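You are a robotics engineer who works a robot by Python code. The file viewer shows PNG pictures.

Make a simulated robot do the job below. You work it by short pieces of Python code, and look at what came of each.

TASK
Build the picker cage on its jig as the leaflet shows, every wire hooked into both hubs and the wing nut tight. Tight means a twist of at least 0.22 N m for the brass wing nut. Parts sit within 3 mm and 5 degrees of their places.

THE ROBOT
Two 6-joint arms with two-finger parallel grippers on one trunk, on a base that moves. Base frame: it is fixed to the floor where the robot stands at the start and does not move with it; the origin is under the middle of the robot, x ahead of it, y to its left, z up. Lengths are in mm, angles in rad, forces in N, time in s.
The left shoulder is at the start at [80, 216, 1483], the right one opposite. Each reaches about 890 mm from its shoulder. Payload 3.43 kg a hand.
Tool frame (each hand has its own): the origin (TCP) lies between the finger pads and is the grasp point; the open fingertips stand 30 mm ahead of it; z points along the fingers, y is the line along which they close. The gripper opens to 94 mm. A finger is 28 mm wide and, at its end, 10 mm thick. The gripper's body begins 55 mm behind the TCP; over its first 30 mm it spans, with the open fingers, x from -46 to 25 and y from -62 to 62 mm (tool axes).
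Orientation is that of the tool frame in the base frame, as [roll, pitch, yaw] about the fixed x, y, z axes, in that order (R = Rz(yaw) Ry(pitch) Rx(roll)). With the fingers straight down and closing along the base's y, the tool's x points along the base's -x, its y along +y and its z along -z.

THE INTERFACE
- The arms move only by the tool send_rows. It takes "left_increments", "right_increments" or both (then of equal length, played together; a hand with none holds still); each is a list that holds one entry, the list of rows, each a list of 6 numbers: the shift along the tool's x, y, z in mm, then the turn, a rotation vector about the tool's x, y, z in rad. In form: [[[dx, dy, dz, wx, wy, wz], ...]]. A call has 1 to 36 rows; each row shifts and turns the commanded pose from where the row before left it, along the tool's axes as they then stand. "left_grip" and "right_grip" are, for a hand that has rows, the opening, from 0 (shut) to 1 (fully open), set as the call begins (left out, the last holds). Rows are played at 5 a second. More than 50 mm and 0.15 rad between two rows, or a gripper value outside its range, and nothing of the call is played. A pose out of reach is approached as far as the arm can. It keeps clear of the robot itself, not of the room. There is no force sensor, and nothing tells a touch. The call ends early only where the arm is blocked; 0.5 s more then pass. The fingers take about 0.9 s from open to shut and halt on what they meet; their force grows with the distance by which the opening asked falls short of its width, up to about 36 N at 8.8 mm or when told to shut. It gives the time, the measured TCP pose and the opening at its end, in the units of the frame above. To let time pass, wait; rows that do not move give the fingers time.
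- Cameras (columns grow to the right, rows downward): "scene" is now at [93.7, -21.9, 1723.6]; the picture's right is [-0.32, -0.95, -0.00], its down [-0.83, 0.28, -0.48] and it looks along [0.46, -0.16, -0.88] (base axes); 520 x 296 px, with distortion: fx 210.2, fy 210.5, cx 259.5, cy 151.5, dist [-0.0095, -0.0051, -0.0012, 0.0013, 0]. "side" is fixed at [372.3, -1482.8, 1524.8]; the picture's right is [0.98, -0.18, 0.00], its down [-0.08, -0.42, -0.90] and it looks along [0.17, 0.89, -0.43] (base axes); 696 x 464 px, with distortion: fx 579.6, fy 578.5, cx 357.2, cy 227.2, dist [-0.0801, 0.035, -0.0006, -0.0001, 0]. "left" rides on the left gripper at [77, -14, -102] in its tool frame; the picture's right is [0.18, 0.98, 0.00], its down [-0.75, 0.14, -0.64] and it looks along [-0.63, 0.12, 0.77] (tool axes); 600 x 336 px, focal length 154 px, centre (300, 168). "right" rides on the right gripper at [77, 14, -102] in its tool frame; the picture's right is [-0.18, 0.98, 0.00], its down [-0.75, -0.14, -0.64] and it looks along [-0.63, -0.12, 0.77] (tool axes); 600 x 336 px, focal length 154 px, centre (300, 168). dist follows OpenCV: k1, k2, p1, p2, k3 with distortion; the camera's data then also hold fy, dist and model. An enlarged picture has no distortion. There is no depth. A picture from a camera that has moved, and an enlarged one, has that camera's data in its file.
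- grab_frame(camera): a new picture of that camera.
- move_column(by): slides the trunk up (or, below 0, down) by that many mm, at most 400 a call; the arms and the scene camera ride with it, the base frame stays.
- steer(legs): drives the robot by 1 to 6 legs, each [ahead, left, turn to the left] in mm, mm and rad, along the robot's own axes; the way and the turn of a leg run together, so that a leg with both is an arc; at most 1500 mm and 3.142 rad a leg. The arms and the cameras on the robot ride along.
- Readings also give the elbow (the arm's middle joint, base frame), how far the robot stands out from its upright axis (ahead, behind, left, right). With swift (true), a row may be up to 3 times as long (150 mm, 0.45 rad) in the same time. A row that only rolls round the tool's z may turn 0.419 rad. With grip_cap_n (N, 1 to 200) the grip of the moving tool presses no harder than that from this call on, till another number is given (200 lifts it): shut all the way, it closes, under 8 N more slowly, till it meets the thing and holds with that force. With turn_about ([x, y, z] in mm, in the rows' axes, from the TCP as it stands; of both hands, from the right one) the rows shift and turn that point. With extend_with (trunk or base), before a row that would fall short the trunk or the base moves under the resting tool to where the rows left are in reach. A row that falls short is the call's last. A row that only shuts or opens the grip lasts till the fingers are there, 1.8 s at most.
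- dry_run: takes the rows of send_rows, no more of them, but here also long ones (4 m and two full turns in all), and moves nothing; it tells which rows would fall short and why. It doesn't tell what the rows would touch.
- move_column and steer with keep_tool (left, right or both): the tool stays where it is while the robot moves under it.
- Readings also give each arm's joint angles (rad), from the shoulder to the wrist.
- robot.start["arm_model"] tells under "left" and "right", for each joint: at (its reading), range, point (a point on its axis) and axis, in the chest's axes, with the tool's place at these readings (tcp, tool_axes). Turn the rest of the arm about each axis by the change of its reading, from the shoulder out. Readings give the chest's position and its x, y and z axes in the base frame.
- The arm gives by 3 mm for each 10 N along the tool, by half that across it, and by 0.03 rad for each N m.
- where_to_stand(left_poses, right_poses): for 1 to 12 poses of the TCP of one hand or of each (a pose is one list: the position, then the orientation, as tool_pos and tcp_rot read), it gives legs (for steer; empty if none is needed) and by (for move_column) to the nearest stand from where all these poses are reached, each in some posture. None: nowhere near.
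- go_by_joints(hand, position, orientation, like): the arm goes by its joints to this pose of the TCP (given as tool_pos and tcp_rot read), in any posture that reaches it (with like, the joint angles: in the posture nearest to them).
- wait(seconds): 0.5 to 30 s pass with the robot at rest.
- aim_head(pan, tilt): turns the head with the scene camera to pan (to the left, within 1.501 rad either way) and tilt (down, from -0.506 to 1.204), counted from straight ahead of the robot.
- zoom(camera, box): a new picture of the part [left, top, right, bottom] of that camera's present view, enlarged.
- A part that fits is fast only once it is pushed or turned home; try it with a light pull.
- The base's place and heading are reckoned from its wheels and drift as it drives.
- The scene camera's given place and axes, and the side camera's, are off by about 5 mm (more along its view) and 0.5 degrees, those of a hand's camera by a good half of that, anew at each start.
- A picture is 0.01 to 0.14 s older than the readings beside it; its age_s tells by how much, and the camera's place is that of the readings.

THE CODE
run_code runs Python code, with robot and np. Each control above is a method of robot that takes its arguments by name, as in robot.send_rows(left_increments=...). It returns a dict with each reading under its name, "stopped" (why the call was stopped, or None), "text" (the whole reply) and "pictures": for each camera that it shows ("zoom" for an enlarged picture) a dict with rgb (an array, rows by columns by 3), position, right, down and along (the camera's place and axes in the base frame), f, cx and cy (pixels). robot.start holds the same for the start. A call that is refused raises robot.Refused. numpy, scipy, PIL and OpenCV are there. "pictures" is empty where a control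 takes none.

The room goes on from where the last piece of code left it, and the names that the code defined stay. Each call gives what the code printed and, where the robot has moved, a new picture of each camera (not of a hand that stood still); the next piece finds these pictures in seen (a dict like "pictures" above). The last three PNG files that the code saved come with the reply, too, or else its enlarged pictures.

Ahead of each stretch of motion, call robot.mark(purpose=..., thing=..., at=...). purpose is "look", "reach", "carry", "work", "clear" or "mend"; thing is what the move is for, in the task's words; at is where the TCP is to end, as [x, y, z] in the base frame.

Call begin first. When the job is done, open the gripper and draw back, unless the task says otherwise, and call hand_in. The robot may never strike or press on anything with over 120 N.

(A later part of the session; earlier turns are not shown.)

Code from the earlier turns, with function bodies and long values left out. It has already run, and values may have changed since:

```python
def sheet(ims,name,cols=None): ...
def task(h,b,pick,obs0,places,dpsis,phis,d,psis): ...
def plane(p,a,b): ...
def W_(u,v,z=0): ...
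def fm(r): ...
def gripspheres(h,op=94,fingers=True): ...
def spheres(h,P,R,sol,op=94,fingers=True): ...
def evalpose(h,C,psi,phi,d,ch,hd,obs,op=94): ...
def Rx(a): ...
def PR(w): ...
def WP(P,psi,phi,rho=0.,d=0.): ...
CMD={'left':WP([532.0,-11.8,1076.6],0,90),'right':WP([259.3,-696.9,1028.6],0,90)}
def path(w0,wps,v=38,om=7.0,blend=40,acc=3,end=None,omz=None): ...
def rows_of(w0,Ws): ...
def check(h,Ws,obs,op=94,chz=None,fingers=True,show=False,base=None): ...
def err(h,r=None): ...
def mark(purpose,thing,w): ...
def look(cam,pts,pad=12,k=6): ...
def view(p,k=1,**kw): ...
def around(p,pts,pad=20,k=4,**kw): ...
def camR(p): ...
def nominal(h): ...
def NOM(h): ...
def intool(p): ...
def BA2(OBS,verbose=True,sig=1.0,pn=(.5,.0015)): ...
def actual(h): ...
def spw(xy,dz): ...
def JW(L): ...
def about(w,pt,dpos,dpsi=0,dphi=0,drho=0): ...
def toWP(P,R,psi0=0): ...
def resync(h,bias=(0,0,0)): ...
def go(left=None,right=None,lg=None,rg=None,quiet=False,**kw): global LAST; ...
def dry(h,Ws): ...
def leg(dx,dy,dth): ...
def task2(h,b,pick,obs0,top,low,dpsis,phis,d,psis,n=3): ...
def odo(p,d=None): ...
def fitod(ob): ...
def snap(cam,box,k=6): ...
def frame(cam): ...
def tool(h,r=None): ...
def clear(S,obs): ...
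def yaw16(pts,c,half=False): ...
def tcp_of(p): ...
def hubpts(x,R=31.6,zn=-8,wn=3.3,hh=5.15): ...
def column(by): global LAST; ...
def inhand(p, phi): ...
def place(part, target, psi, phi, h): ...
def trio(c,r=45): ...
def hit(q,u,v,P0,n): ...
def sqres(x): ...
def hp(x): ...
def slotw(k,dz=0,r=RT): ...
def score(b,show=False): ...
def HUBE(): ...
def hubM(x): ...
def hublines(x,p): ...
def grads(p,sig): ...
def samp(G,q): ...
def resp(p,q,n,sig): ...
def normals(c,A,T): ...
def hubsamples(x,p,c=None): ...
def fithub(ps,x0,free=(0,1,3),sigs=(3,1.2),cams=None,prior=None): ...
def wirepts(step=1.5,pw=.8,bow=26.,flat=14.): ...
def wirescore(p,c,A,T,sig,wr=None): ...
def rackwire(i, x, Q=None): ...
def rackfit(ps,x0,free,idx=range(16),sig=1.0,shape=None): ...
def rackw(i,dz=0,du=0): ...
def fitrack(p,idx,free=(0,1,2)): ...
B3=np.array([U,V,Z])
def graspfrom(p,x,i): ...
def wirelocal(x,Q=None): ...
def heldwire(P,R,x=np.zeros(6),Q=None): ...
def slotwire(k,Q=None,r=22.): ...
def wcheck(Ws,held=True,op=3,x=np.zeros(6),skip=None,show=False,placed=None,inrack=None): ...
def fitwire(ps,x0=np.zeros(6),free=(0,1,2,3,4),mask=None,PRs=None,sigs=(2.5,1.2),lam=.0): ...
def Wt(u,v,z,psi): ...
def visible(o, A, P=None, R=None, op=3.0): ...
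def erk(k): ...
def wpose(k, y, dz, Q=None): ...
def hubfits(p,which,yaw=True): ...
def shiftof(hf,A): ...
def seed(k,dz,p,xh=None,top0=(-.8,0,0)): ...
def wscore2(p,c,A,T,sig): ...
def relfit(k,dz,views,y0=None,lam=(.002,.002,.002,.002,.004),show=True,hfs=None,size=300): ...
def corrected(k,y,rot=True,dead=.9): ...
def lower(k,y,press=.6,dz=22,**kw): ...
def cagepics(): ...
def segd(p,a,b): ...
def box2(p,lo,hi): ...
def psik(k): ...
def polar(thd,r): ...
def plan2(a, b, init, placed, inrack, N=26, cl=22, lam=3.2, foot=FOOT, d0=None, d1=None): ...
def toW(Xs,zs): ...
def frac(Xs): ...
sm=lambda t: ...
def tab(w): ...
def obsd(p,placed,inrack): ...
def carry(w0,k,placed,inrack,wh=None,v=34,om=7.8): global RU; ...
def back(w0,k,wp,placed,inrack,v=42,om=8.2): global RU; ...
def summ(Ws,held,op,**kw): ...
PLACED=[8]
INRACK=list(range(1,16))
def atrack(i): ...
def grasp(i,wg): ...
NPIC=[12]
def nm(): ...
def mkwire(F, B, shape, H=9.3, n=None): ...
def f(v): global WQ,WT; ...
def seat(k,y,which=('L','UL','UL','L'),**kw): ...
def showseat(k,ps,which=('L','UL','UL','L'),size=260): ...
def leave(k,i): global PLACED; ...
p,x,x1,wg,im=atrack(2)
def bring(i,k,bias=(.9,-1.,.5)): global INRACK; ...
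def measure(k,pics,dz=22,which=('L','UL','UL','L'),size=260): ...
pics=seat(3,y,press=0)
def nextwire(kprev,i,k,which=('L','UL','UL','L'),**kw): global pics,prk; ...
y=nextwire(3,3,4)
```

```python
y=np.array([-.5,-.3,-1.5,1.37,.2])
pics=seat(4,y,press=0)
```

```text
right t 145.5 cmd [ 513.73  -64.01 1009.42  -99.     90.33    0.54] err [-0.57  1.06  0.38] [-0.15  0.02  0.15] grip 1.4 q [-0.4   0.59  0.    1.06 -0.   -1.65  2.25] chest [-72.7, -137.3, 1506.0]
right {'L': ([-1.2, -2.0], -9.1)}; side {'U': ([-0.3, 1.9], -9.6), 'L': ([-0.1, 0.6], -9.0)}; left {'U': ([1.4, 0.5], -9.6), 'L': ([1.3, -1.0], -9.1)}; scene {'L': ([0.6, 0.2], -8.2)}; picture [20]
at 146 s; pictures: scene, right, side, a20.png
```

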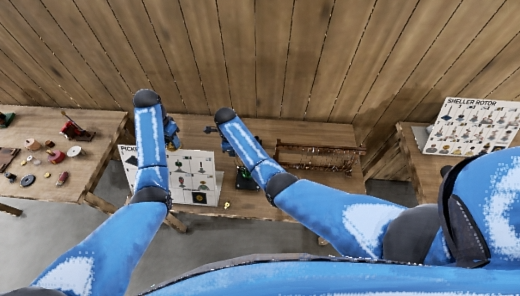

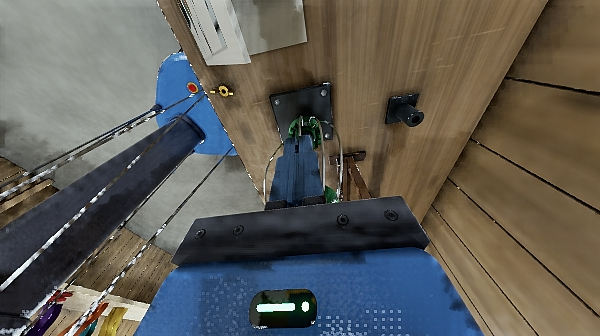

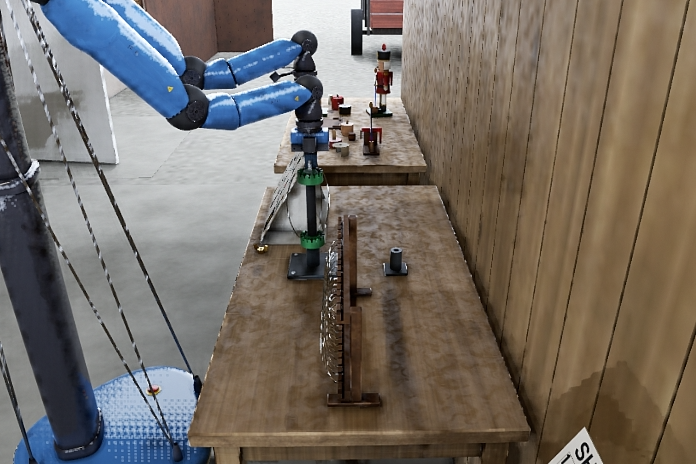

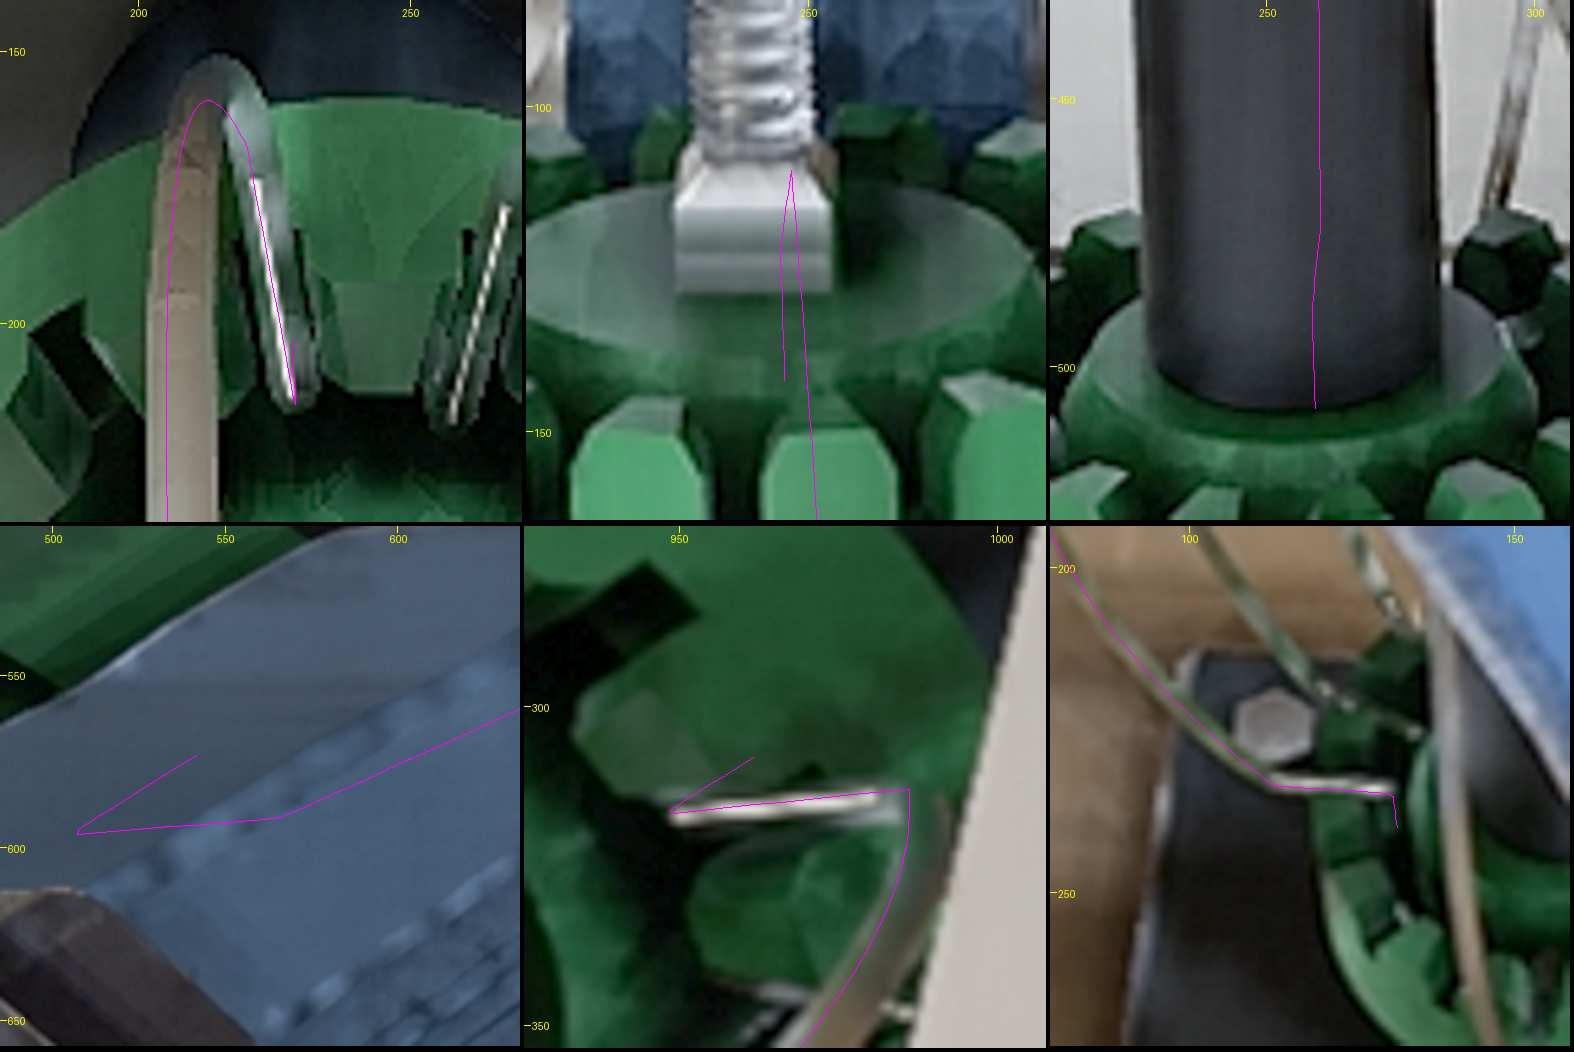

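```python
y=nextwire(4,4,5)
```

```text
16 rows [2.6, 18.3, 26.7, 35.2, 41.6, 34.4, 31.8, 43.8, 55.7, 72.6, 91.0, 69.4, 47.7, 28.8, 13.5, 5.3]
right 16 rows; clearance 44 to sp1 at row 0; joint margin 0.10 at row 7; max dq 0.23 end q [ 0.19  0.34  0.    1.38 -0.   -1.72  0.09]
right t 150.1 cmd [ 505.67 -373.43  983.2    -9.1    90.      0.  ] err [ 0.24 -1.2  -1.3 ] [ 0.03 -0.01 -0.08] grip 8.5 q [ 0.19  0.34  0.    1.39  0.   -1.73  0.09] chest [-72.4, -137.4, 1506.0]
rack fit [ 0.91 -0.84  0.  ] 0.33 own [ 1.27 -0.87  0.  ] 0.31 grasp vs model (u,v,z) [ 0.31 -0.9   0.53]
grip 1.2 t 151.9
20 rows [-11.4, -3.4, 2.0, 4.4, 16.9, 32.1, 51.2, 69.1, 86.4, 82.7, 64.6, 52.4, 39.2, 37.4, 31.8, 31.1, 25.5, 14.2, 5.0, 4.8]
right 20 rows; clearance 47 to sp1 at row 11; joint margin 0.11 at row 12; max dq 0.17 end q [-0.42  0.54  0.    1.22 -0.   -1.76  1.87]
right t 157.0 cmd [ 490.27  -65.51 1031.4   -76.5    90.      0.  ] err [-2.42 -0.42  0.8 ] [-0.31 -0.17  0.23] grip 1.2 q [-0.42  0.53  0.    1.24 -0.   -1.77  1.87] chest [-72.6, -137.4, 1506.0]
in hand [-0.5   0.    0.   -1.15  0.16  0.  ] 0.4 bottom [-2.45  0.53 -0.03] top by cam pose [-0.12  1.75 -0.08] top by cmd [ 0.38 -0.56  1.05] hub [-0.3 -2.2  0. ] -9.1
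right {'L': ([-0.3, -2.2], -9.1, 0.28)} 16
side {'U': ([-0.4, 1.4], -9.5, 0.37), 'L': ([-0.2, 0.3], -9.0, 0.37)} 40
left {'U': ([1.3, -0.2], -9.6, 0.19), 'L': ([1.3, -1.1], -9.3, 0.26)} 21
scene {'L': ([0.8, 0.3], -9.2, 0.24)} 36
top r,t [-0.16  0.7 ] bottom r,t [-2.51  0.82] z -1.47 [0.3  0.36 0.26 0.28]
picture [21]
at 157 s; pictures: scene, right, side, a21.png
```

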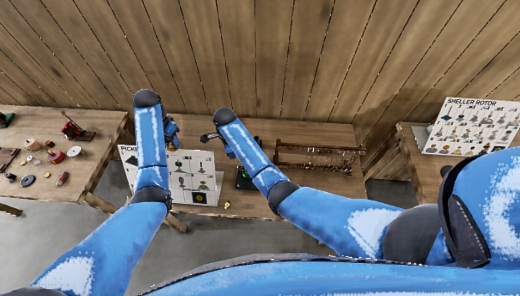

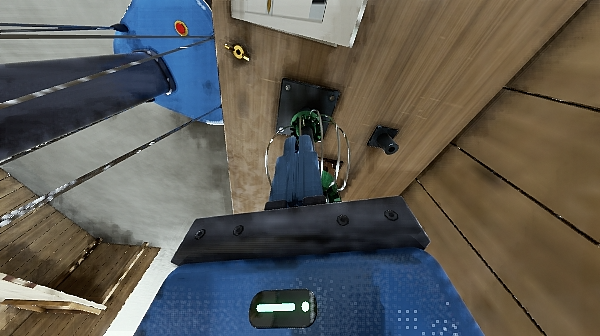

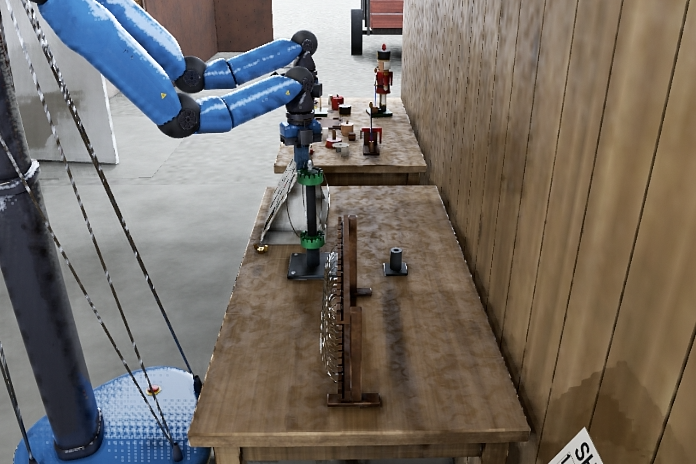

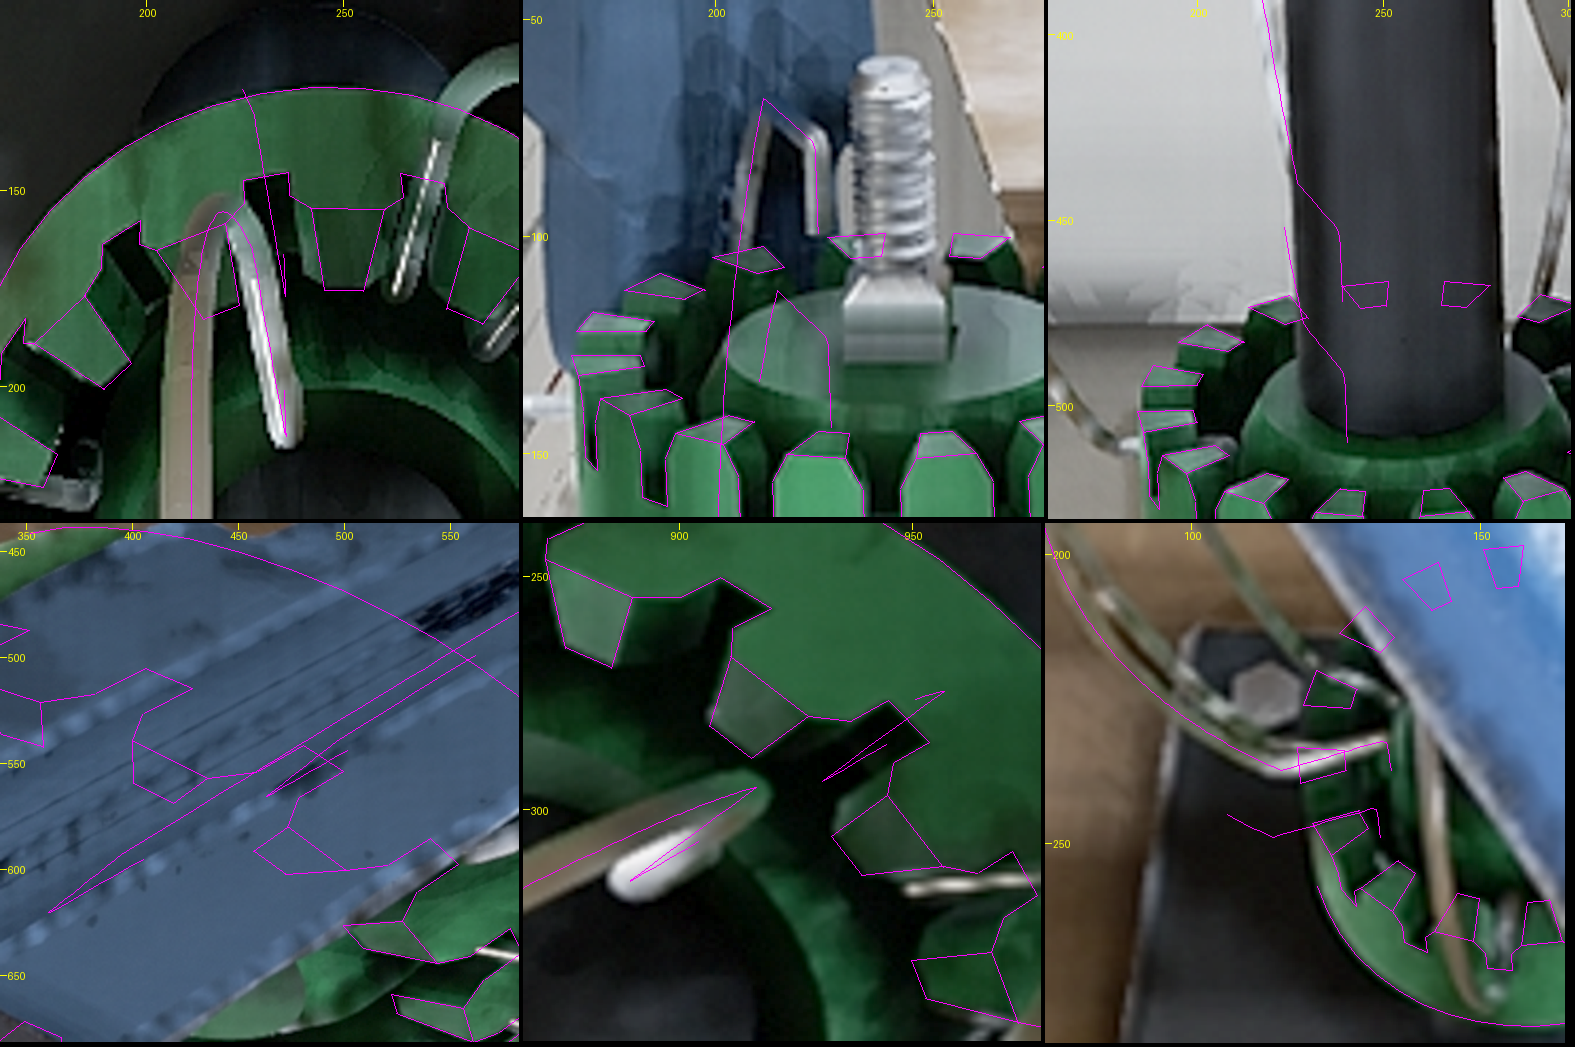

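```python
y=np.array([-.8,.6,-1.9,.8,-.8])
pics=seat(5,y,press=.2,dead=1.3)
```

```text
right t 159.0 cmd [ 490.63  -64.04 1010.    -76.5    90.      0.  ] err [-2.08 -1.    0.6 ] [-0.3  -0.23  0.23] grip 1.2 q [-0.42  0.53  0.    1.18 -0.01 -1.71  1.87] chest [-72.7, -137.3, 1506.0]
right {'L': ([1.0, -1.9], -9.2)}; side {'U': ([-1.2, 2.1], -9.4), 'L': ([-0.4, 0.6], -8.9)}; left {'U': ([0.5, 0.6], -9.9), 'L': ([1.1, -0.9], -9.4)}; scene {'L': ([0.4, -0.2], -10.9)}; picture [22]
at 159 s; pictures: scene, right, side, a22.png
```

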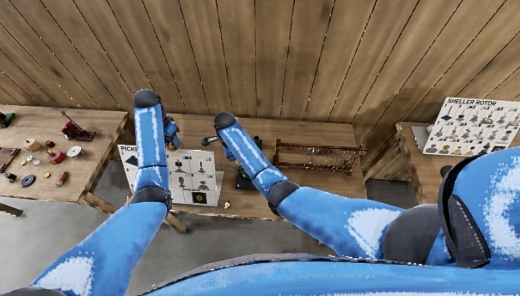

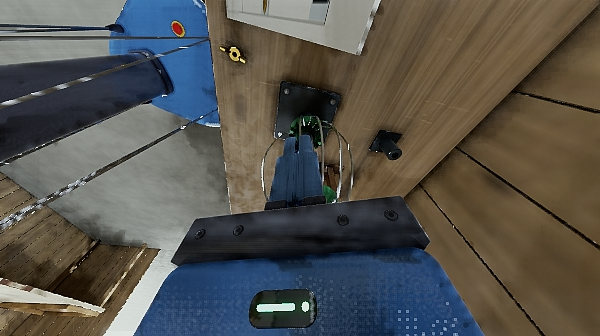

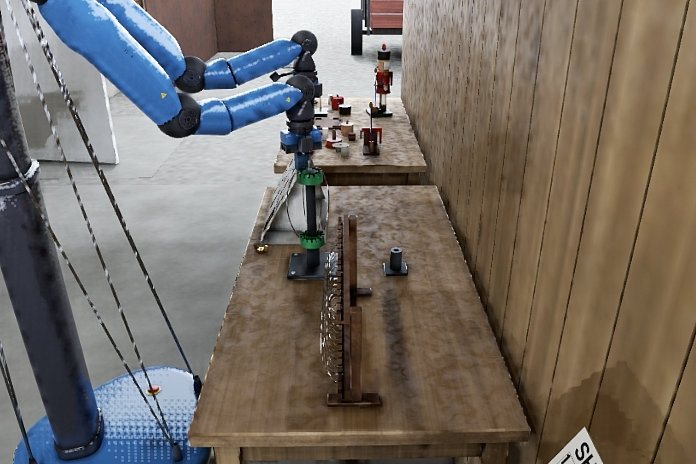

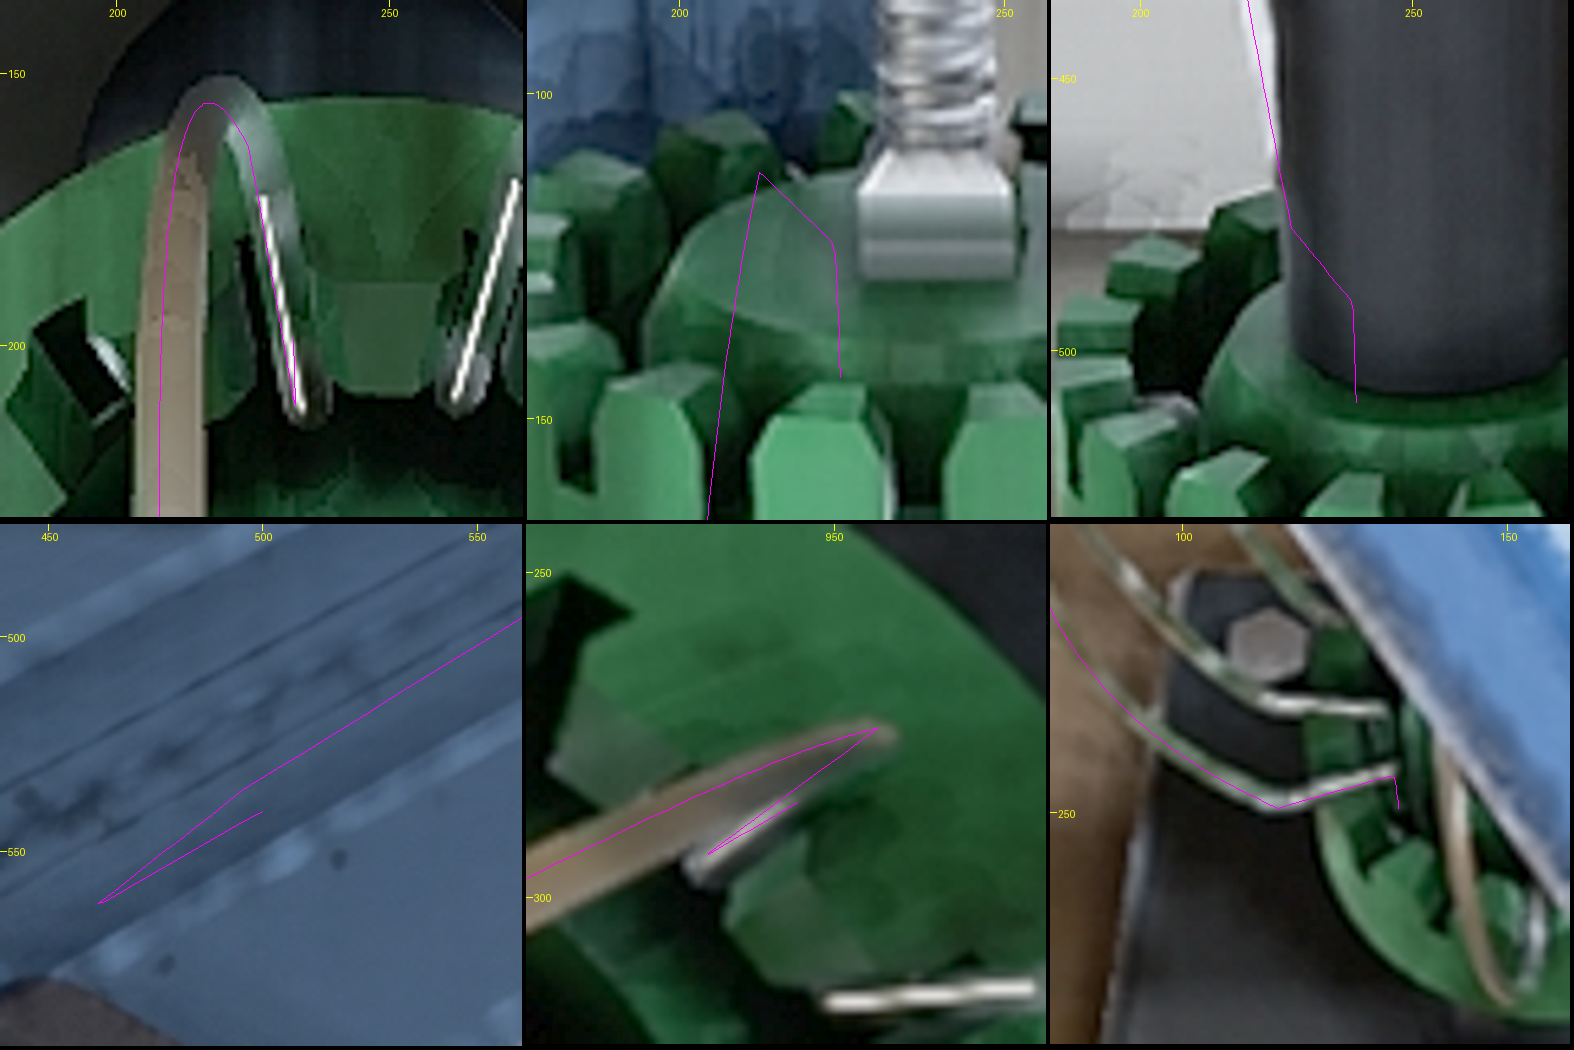

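```python
y=nextwire(5,5,6,bias=(.9,-.5,.5))
```

```text
15 rows [2.5, 19.1, 28.5, 43.8, 31.4, 38.1, 54.0, 68.5, 90.2, 86.2, 66.2, 45.9, 27.9, 13.4, 5.3]
right 15 rows; clearance 45 to sp1 at row 0; joint margin 0.09 at row 6; max dq 0.20 end q [ 0.24  0.34  0.    1.38  0.   -1.72  0.04]
right t 163.8 cmd [ 502.03 -396.17  983.2    -9.1    90.      0.  ] err [-0.62 -0.13 -1.3 ] [ 0.15 -0.02  0.15] grip 8.8 q [ 0.24  0.34  0.    1.39  0.   -1.73  0.04] chest [-72.6, -137.4, 1506.0]
rack fit [ 1.23 -0.82  0.  ] 0.32 own [ 1.62 -0.85  0.  ] 0.31 grasp vs model (u,v,z) [ 1.6  -0.67  0.75]
grip 1.3 t 165.8
20 rows [-11.4, -3.4, 1.6, 4.0, 16.6, 31.1, 49.4, 66.4, 82.8, 98.7, 82.0, 66.0, 54.6, 43.3, 34.2, 30.3, 31.6, 14.1, 5.0, 5.0]
right 20 rows; clearance 47 to rack at row 0; joint margin 0.09 at row 13; max dq 0.14 end q [-0.42  0.46  0.    1.34 -0.   -1.81  1.48]
right t 170.5 cmd [ 468.83  -74.9  1031.4   -54.     90.      0.  ] err [-0.92  0.75 -0.3 ] [-0.03  0.23 -0.1 ] grip 1.3 q [-0.42  0.46  0.    1.35  0.   -1.81  1.49] chest [-72.6, -137.1, 1506.0]
in hand [-0.5   0.    0.   -1.34 -0.12  0.  ] 0.38 bottom [-0.95 -0.06  0.16] top by cam pose [ 1.63 -0.06  0.11] top by cmd [ 0.73 -0.49  1.15] hub [ 0.  -1.9  0. ] -9.3
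right {'L': ([0.0, -1.9], -9.3, 0.28)} 16
side {'U': ([-0.6, 2.0], -9.5, 0.38), 'L': ([-0.2, 0.6], -9.0, 0.36)} 65
left {'U': ([2.1, 0.7], -9.9, 0.19), 'L': ([2.3, -0.8], -9.2, 0.24)} 36
scene {'L': ([-0.6, -1.2], -15.9, 0.23)} 36
top r,t [-0.87 -0.17] bottom r,t [-0.51  0.36] z -0.42 [0.3  0.48 0.43 0.26]
picture [23]
at 170 s; pictures: scene, right, side, a23.png
```

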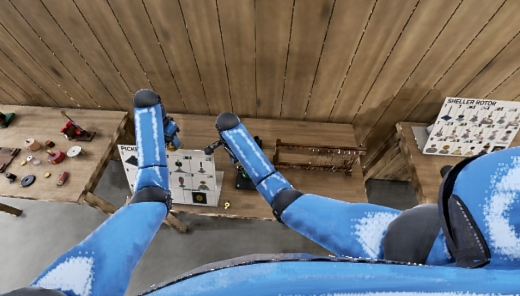

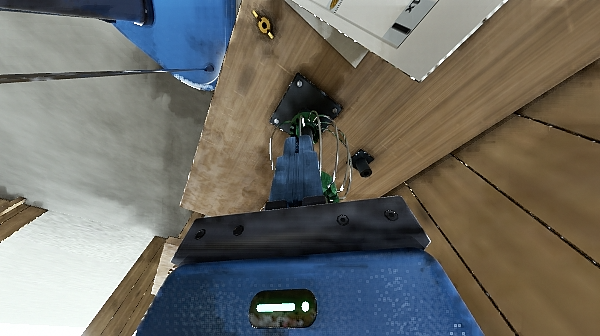

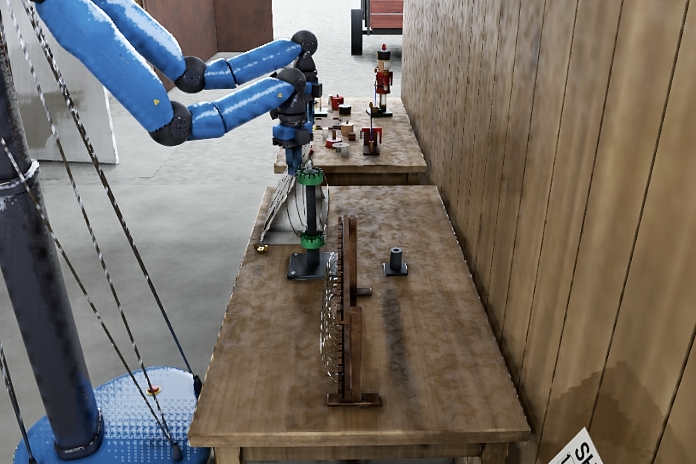

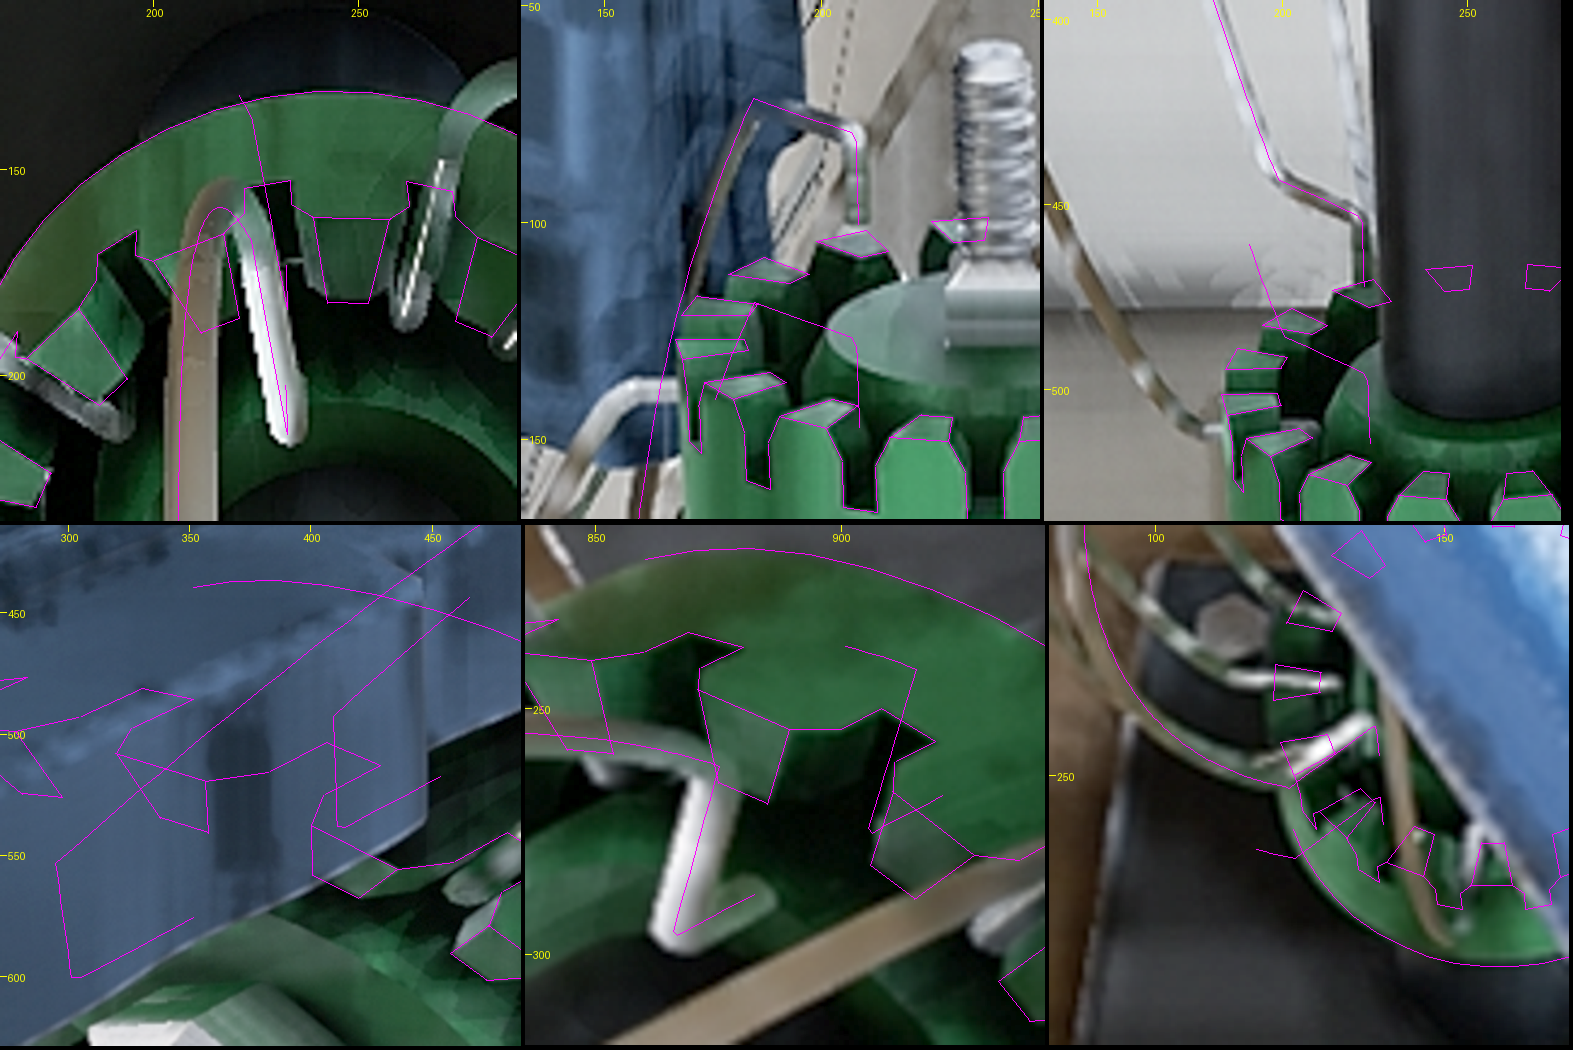

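```python
y=np.array([-.7,-.15,-.5,.2,-.42])
pics=seat(6,y,press=.2,dead=1.3,which=('L','UL','',''))
```

```text
right t 172.2 cmd [ 468.5   -74.4  1009.62  -54.     90.      0.  ] err [-0.08  1.55  0.78] [-0.03  0.23 -0.1 ] grip 1.3 q [-0.43  0.45  0.    1.3   0.   -1.75  1.49] chest [-72.7, -137.3, 1506.0]
right {'L': ([-0.8, -2.4], -9.4)}; side {'U': ([-0.6, 1.6], -9.5), 'L': ([-0.2, 0.4], -9.0)}; picture [24]
at 172 s; pictures: scene, right, side, a24.png
```

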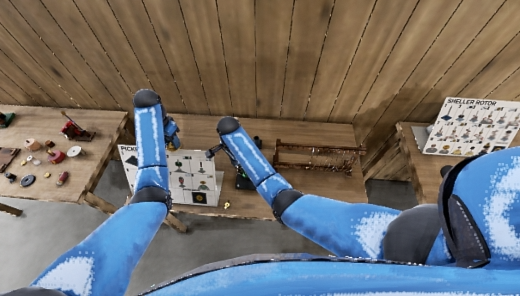

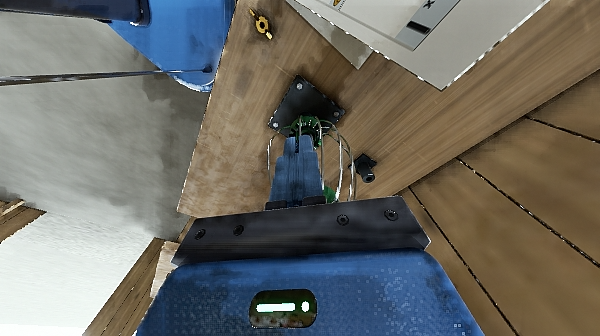

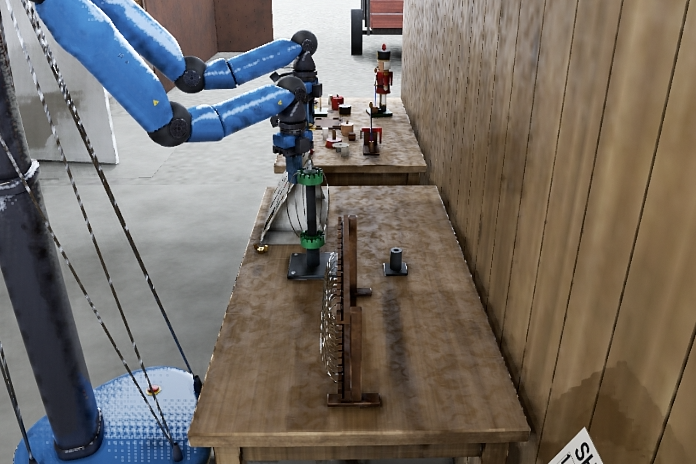

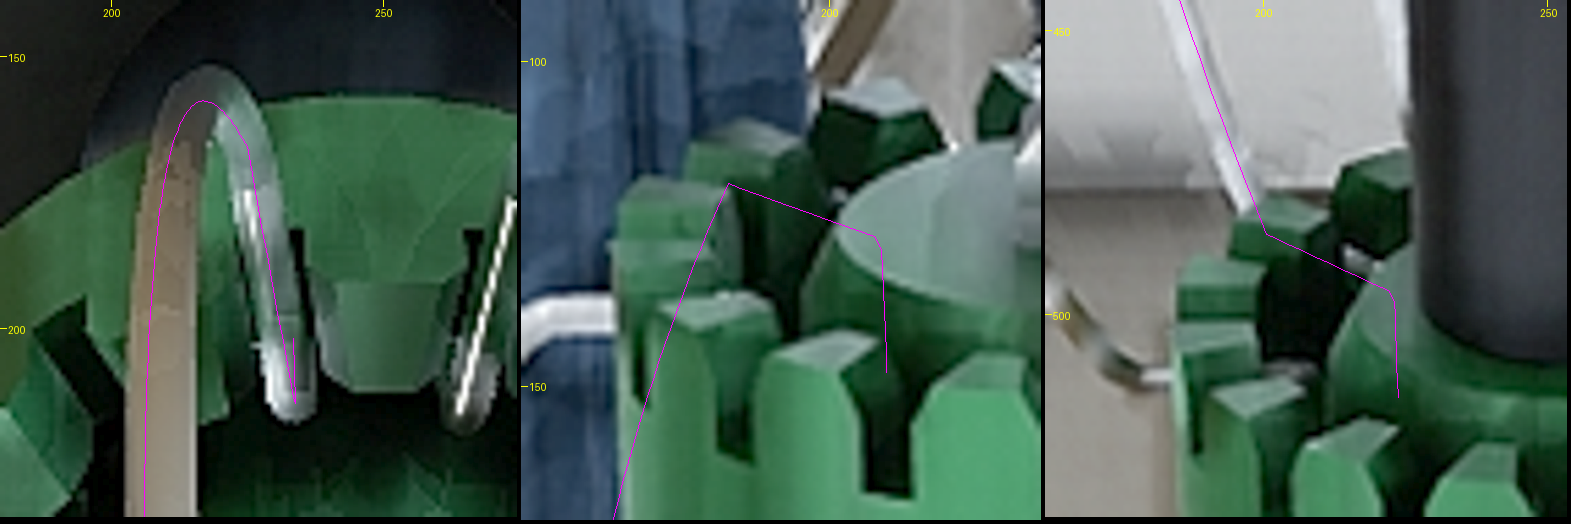

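```python
y=nextwire(6,6,7,bias=(.7,-.6,.5),which=('L','UL','UL',''))
```

```text
14 rows [3.1, 19.5, 31.9, 32.0, 38.9, 54.8, 73.7, 100.6, 83.5, 64.5, 45.2, 27.7, 13.6, 5.3]
right 14 rows; clearance 45 to sp1 at row 0; joint margin 0.09 at row 5; max dq 0.17 end q [ 0.29  0.34  0.    1.38  0.   -1.72 -0.01]
right t 176.4 cmd [ 498.4  -418.91  983.2    -9.1    90.      0.  ] err [-1.1  -1.07  1.3 ] [-0.18  0.2  -0.08] grip 9.0 q [ 0.29  0.34  0.    1.4  -0.   -1.73 -0.01] chest [-72.3, -137.4, 1506.0]
rack fit [ 1.16 -0.98  0.  ] 0.32 own [ 1.53 -1.15  0.  ] 0.29 grasp vs model (u,v,z) [ 1.39 -0.18  1.85]
grip 1.5 t 178.3
20 rows [-11.4, -3.4, 1.8, 4.1, 16.6, 30.7, 48.2, 64.4, 80.1, 95.4, 98.9, 80.3, 67.7, 54.7, 38.7, 31.6, 27.1, 14.0, 5.0, 5.0]
right 20 rows; clearance 47 to rack at row 0; joint margin 0.08 at row 13; max dq 0.12 end q [-0.41  0.4   0.    1.45 -0.   -1.85  1.08]
right t 182.8 cmd [ 452.61  -92.33 1031.4   -31.5    90.      0.  ] err [-0.58  1.06 -0.2 ] [-0.24  0.01 -0.03] grip 1.5 q [-0.41  0.39  0.    1.46 -0.   -1.85  1.08] chest [-72.5, -136.9, 1506.0]
in hand [-0.5   0.    0.   -1.64 -0.1   0.  ] 0.35 bottom [-1.35 -0.1   1.12] top by cam pose [1.73 0.3  1.05] top by cmd [0.9  0.1  1.29] hub [ 0.7 -2.2  0. ] -9.2
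right {'L': ([0.7, -2.2], -9.2, 0.27)} 16
side {'U': ([-0.8, 2.1], -9.4, 0.39), 'L': ([-0.3, 0.6], -8.8, 0.36)} 64
left {'U': ([2.0, 0.8], -9.7, 0.27), 'L': ([2.3, -0.7], -9.2, 0.24)} 49
top r,t [-1.23  0.28] bottom r,t [-0.95  0.42] z -0.83 [0.28 0.54 0.49]
picture [25]
at 183 s; pictures: scene, right, side, a25.png
```

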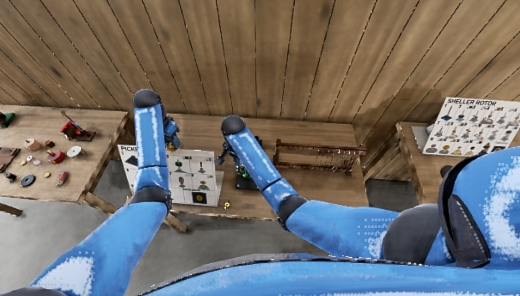

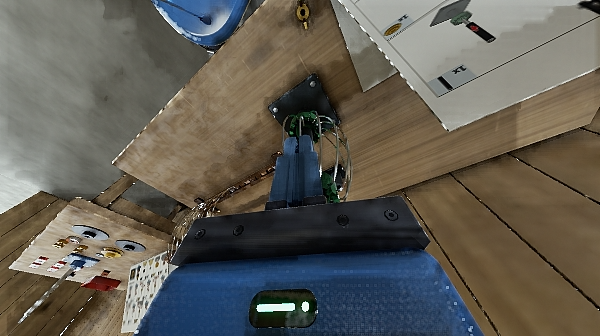

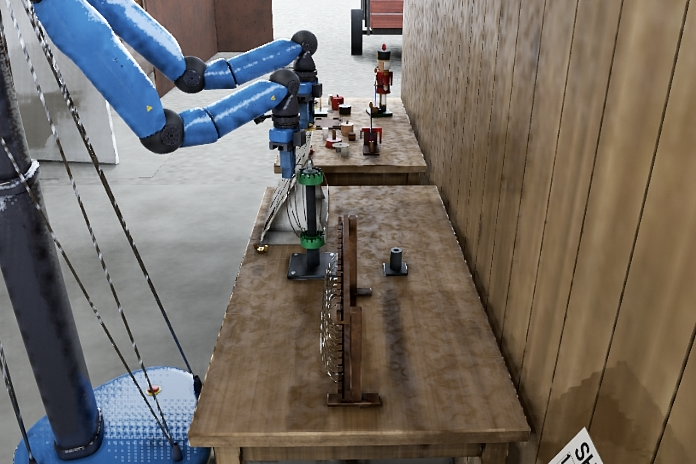

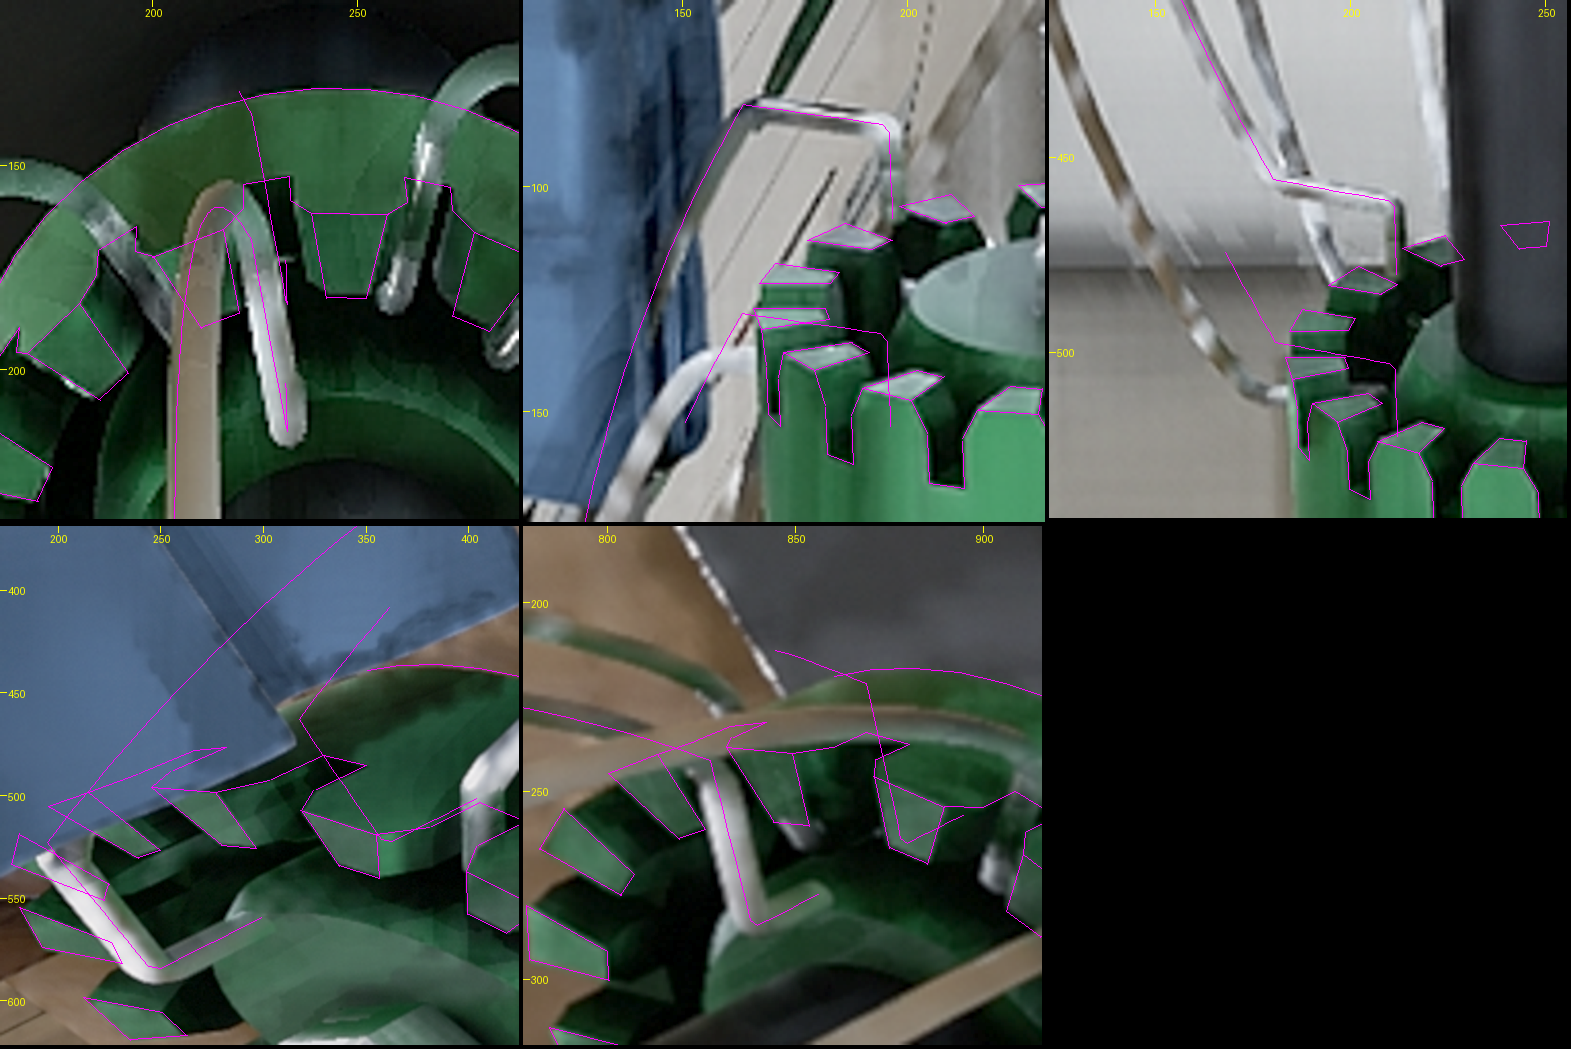

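```python
pics=seat(7,y,press=.2,dead=1.3,which=('L','UL','U',''))
```

```text
right t 184.8 cmd [ 451.86  -91.46 1010.03  -31.5    90.      0.  ] err [-0.63 -0.21  0.27] [-0.22 -0.07 -0.08] grip 1.5 q [-0.41  0.38  0.    1.41 -0.   -1.79  1.08] chest [-72.9, -137.3, 1506.0]
right {'L': ([1.9, -2.1], -9.3)}; side {'U': ([-1.6, 2.0], -8.7), 'L': ([-0.4, 0.6], -8.8)}; left {'U': ([1.2, 0.6], -9.5)}; picture [26]
at 185 s; pictures: scene, right, side, a26.png
```

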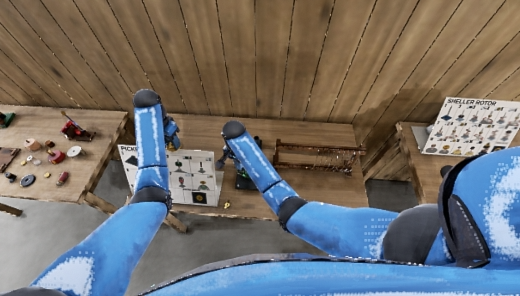

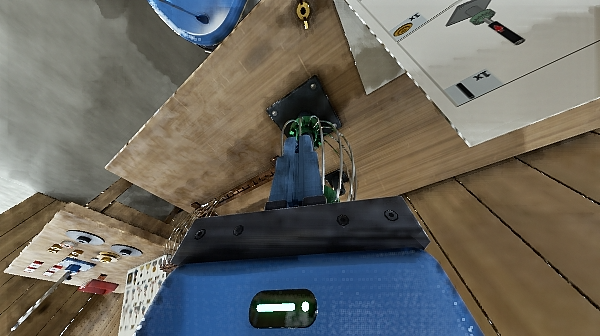

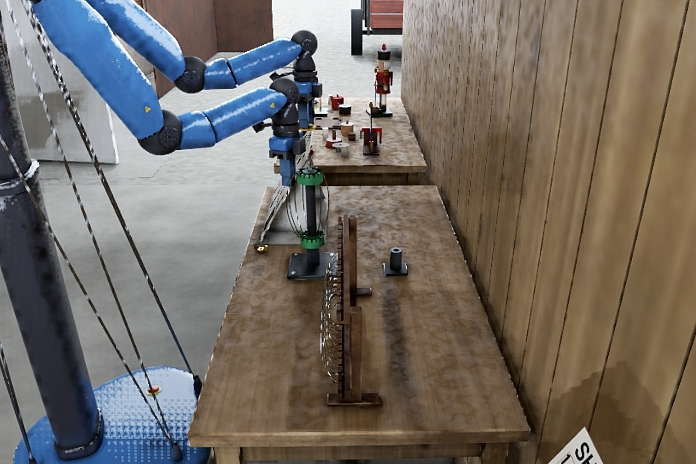

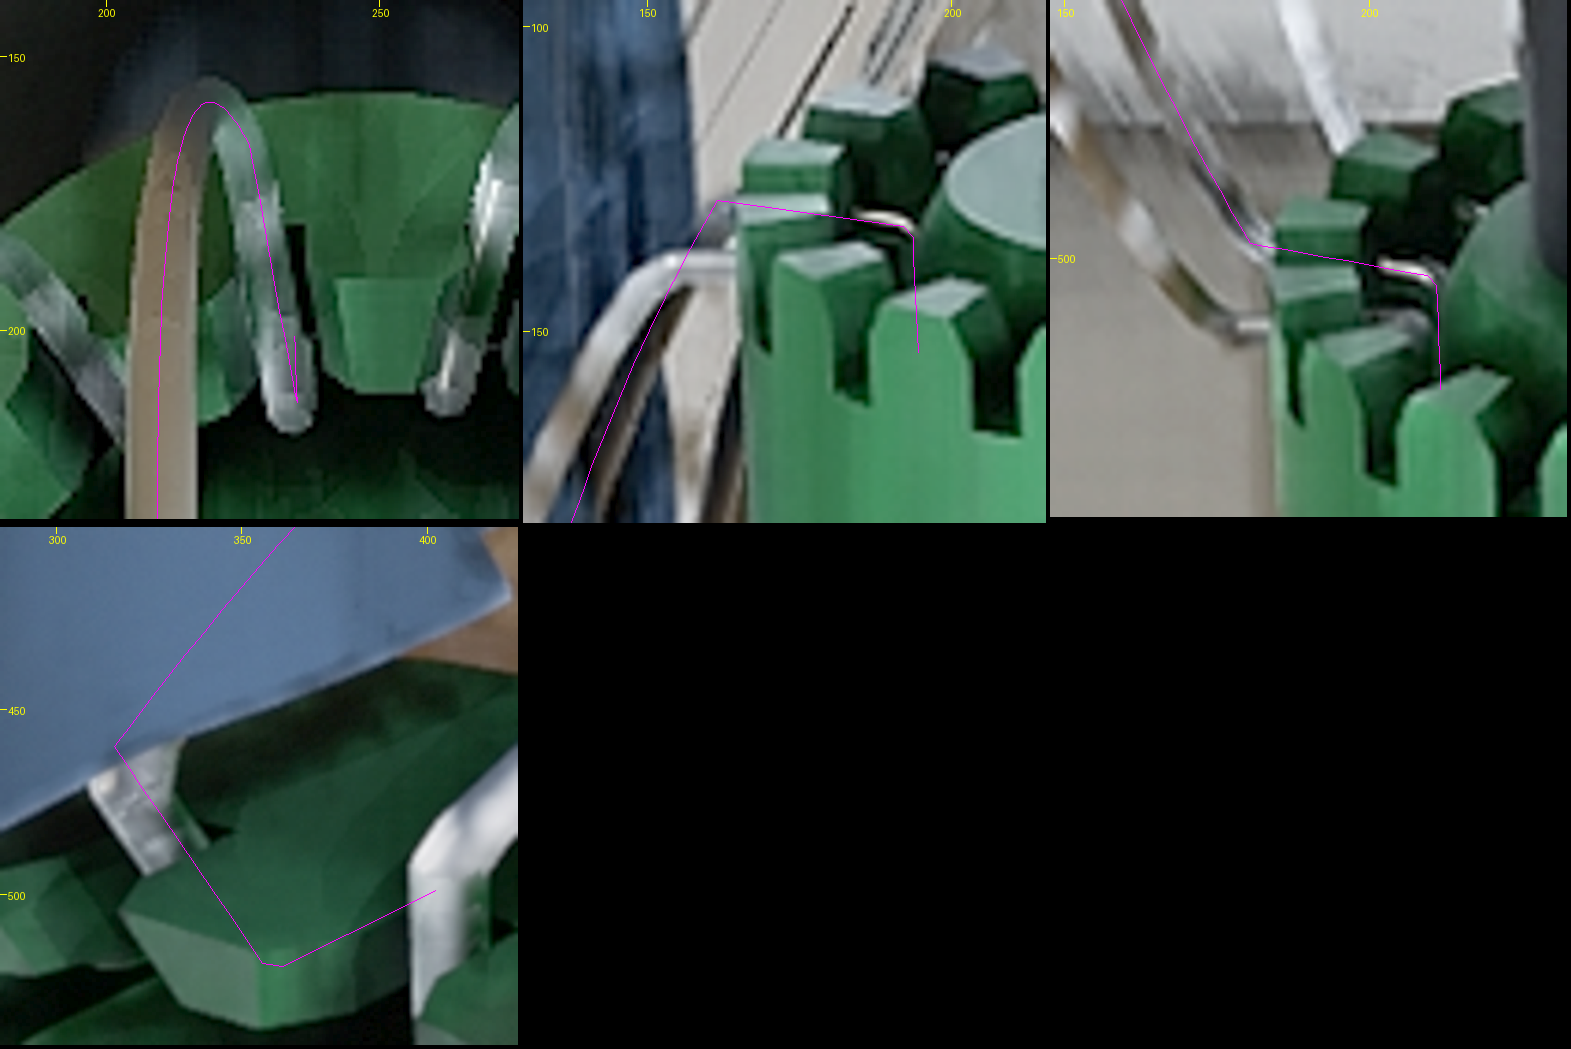

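```python
def nextwire(kprev,i,k,which=('L','UL','UL','L'),**kw):
    global pics,prk,cage
    leave(kprev,i);prk,x,x1,wg,im=atrack(i);d=B3@(wg[:3]-rackw(i)[:3]);cage=cagepics()[1:]
    if abs(x[1]-x1[1])>.9 or abs(d[1])>2.5 or abs(d[0]-1.8)>2.5: im.save(nm());raise RuntimeError('look at the rack picture')
    grasp(i,wg);bring(i,k,**kw);pics=cagepics();return measure(k,pics,which=which)
VB=0
y=nextwire(7,7,1,bias=(.6,-.3,.5),which=('L','UL','UL',''))
```

```text
14 rows [3.4, 19.4, 31.9, 34.6, 52.3, 68.4, 93.5, 94.3, 77.4, 60.2, 42.8, 26.5, 13.4, 5.6]
right 14 rows; clearance 45 to sp1 at row 0; joint margin 0.09 at row 4; max dq 0.13 end q [ 0.34  0.34  0.    1.38  0.   -1.72 -0.06]
right t 188.8 cmd [ 494.69 -442.15  983.2    -9.1    90.      0.  ] err [-1.08  1.18 -0.4 ] [-0.08  0.42  0.15] grip 8.7 q [ 0.34  0.34  0.    1.39 -0.   -1.73 -0.06] chest [-72.4, -137.3, 1506.0]
rack fit [ 1.28 -0.87  0.  ] 0.32 own [ 1.69 -0.82  0.  ] 0.3 grasp vs model (u,v,z) [ 1.86 -1.53  0.03]
grip 1.5 t 191.0
34 rows [-11.4, -3.4, 1.4, 3.8, 15.4, 17.7, 21.1, 24.8, 28.9, 33.2, 35.8, 36.4, 37.1, 38.0, 38.9, 39.6, 39.9, 36.8, 33.5, 30.9, 35.4, 30.3, 25.2, 22.2, 21.3, 21.4, 21.7, 22.0, 22.2, 22.3, 20.7, 15.6, 5.0, 5.0]
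right 34 rows; clearance 47 to rack at row 0; joint margin 0.03 at row 32; max dq 0.15 end q [-0.29  0.7   0.    0.94 -0.   -1.64 -2.97]
right t 198.3 cmd [ 562.92 -109.52 1031.4   193.5    90.      0.  ] err [-2.07  0.64 -0.2 ] [ 0.07 -0.16  0.21] grip 1.5 q [-0.29  0.69  0.    0.97  0.   -1.65 -2.97] chest [-72.8, -137.2, 1506.0]
in hand [-0.5   0.    0.   -1.46  0.48  0.  ] 0.39 bottom [-2.01 -0.74 -0.11] top by cam pose [ 1.16  0.8  -0.17] top by cmd [ 2.23 -0.19  1.2 ] hub [-1.3 -0.2  0. ] -9.4
right {'L': ([-1.3, -0.2], -9.4, 0.28)} 16
side {'U': ([-0.9, 2.1], -8.9, 0.39), 'L': ([-0.3, 0.6], -8.8, 0.36)} 66
left {'U': ([1.9, 0.8], -9.2, 0.29), 'L': ([2.3, -0.7], -9.3, 0.24)} 66
top r,t [-0.92 -0.14] bottom r,t [-1.59 -0.84] z -0.35 [0.35 0.53 0.62]
picture [27]
at 198 s; pictures: scene, right, side, a27.png
```

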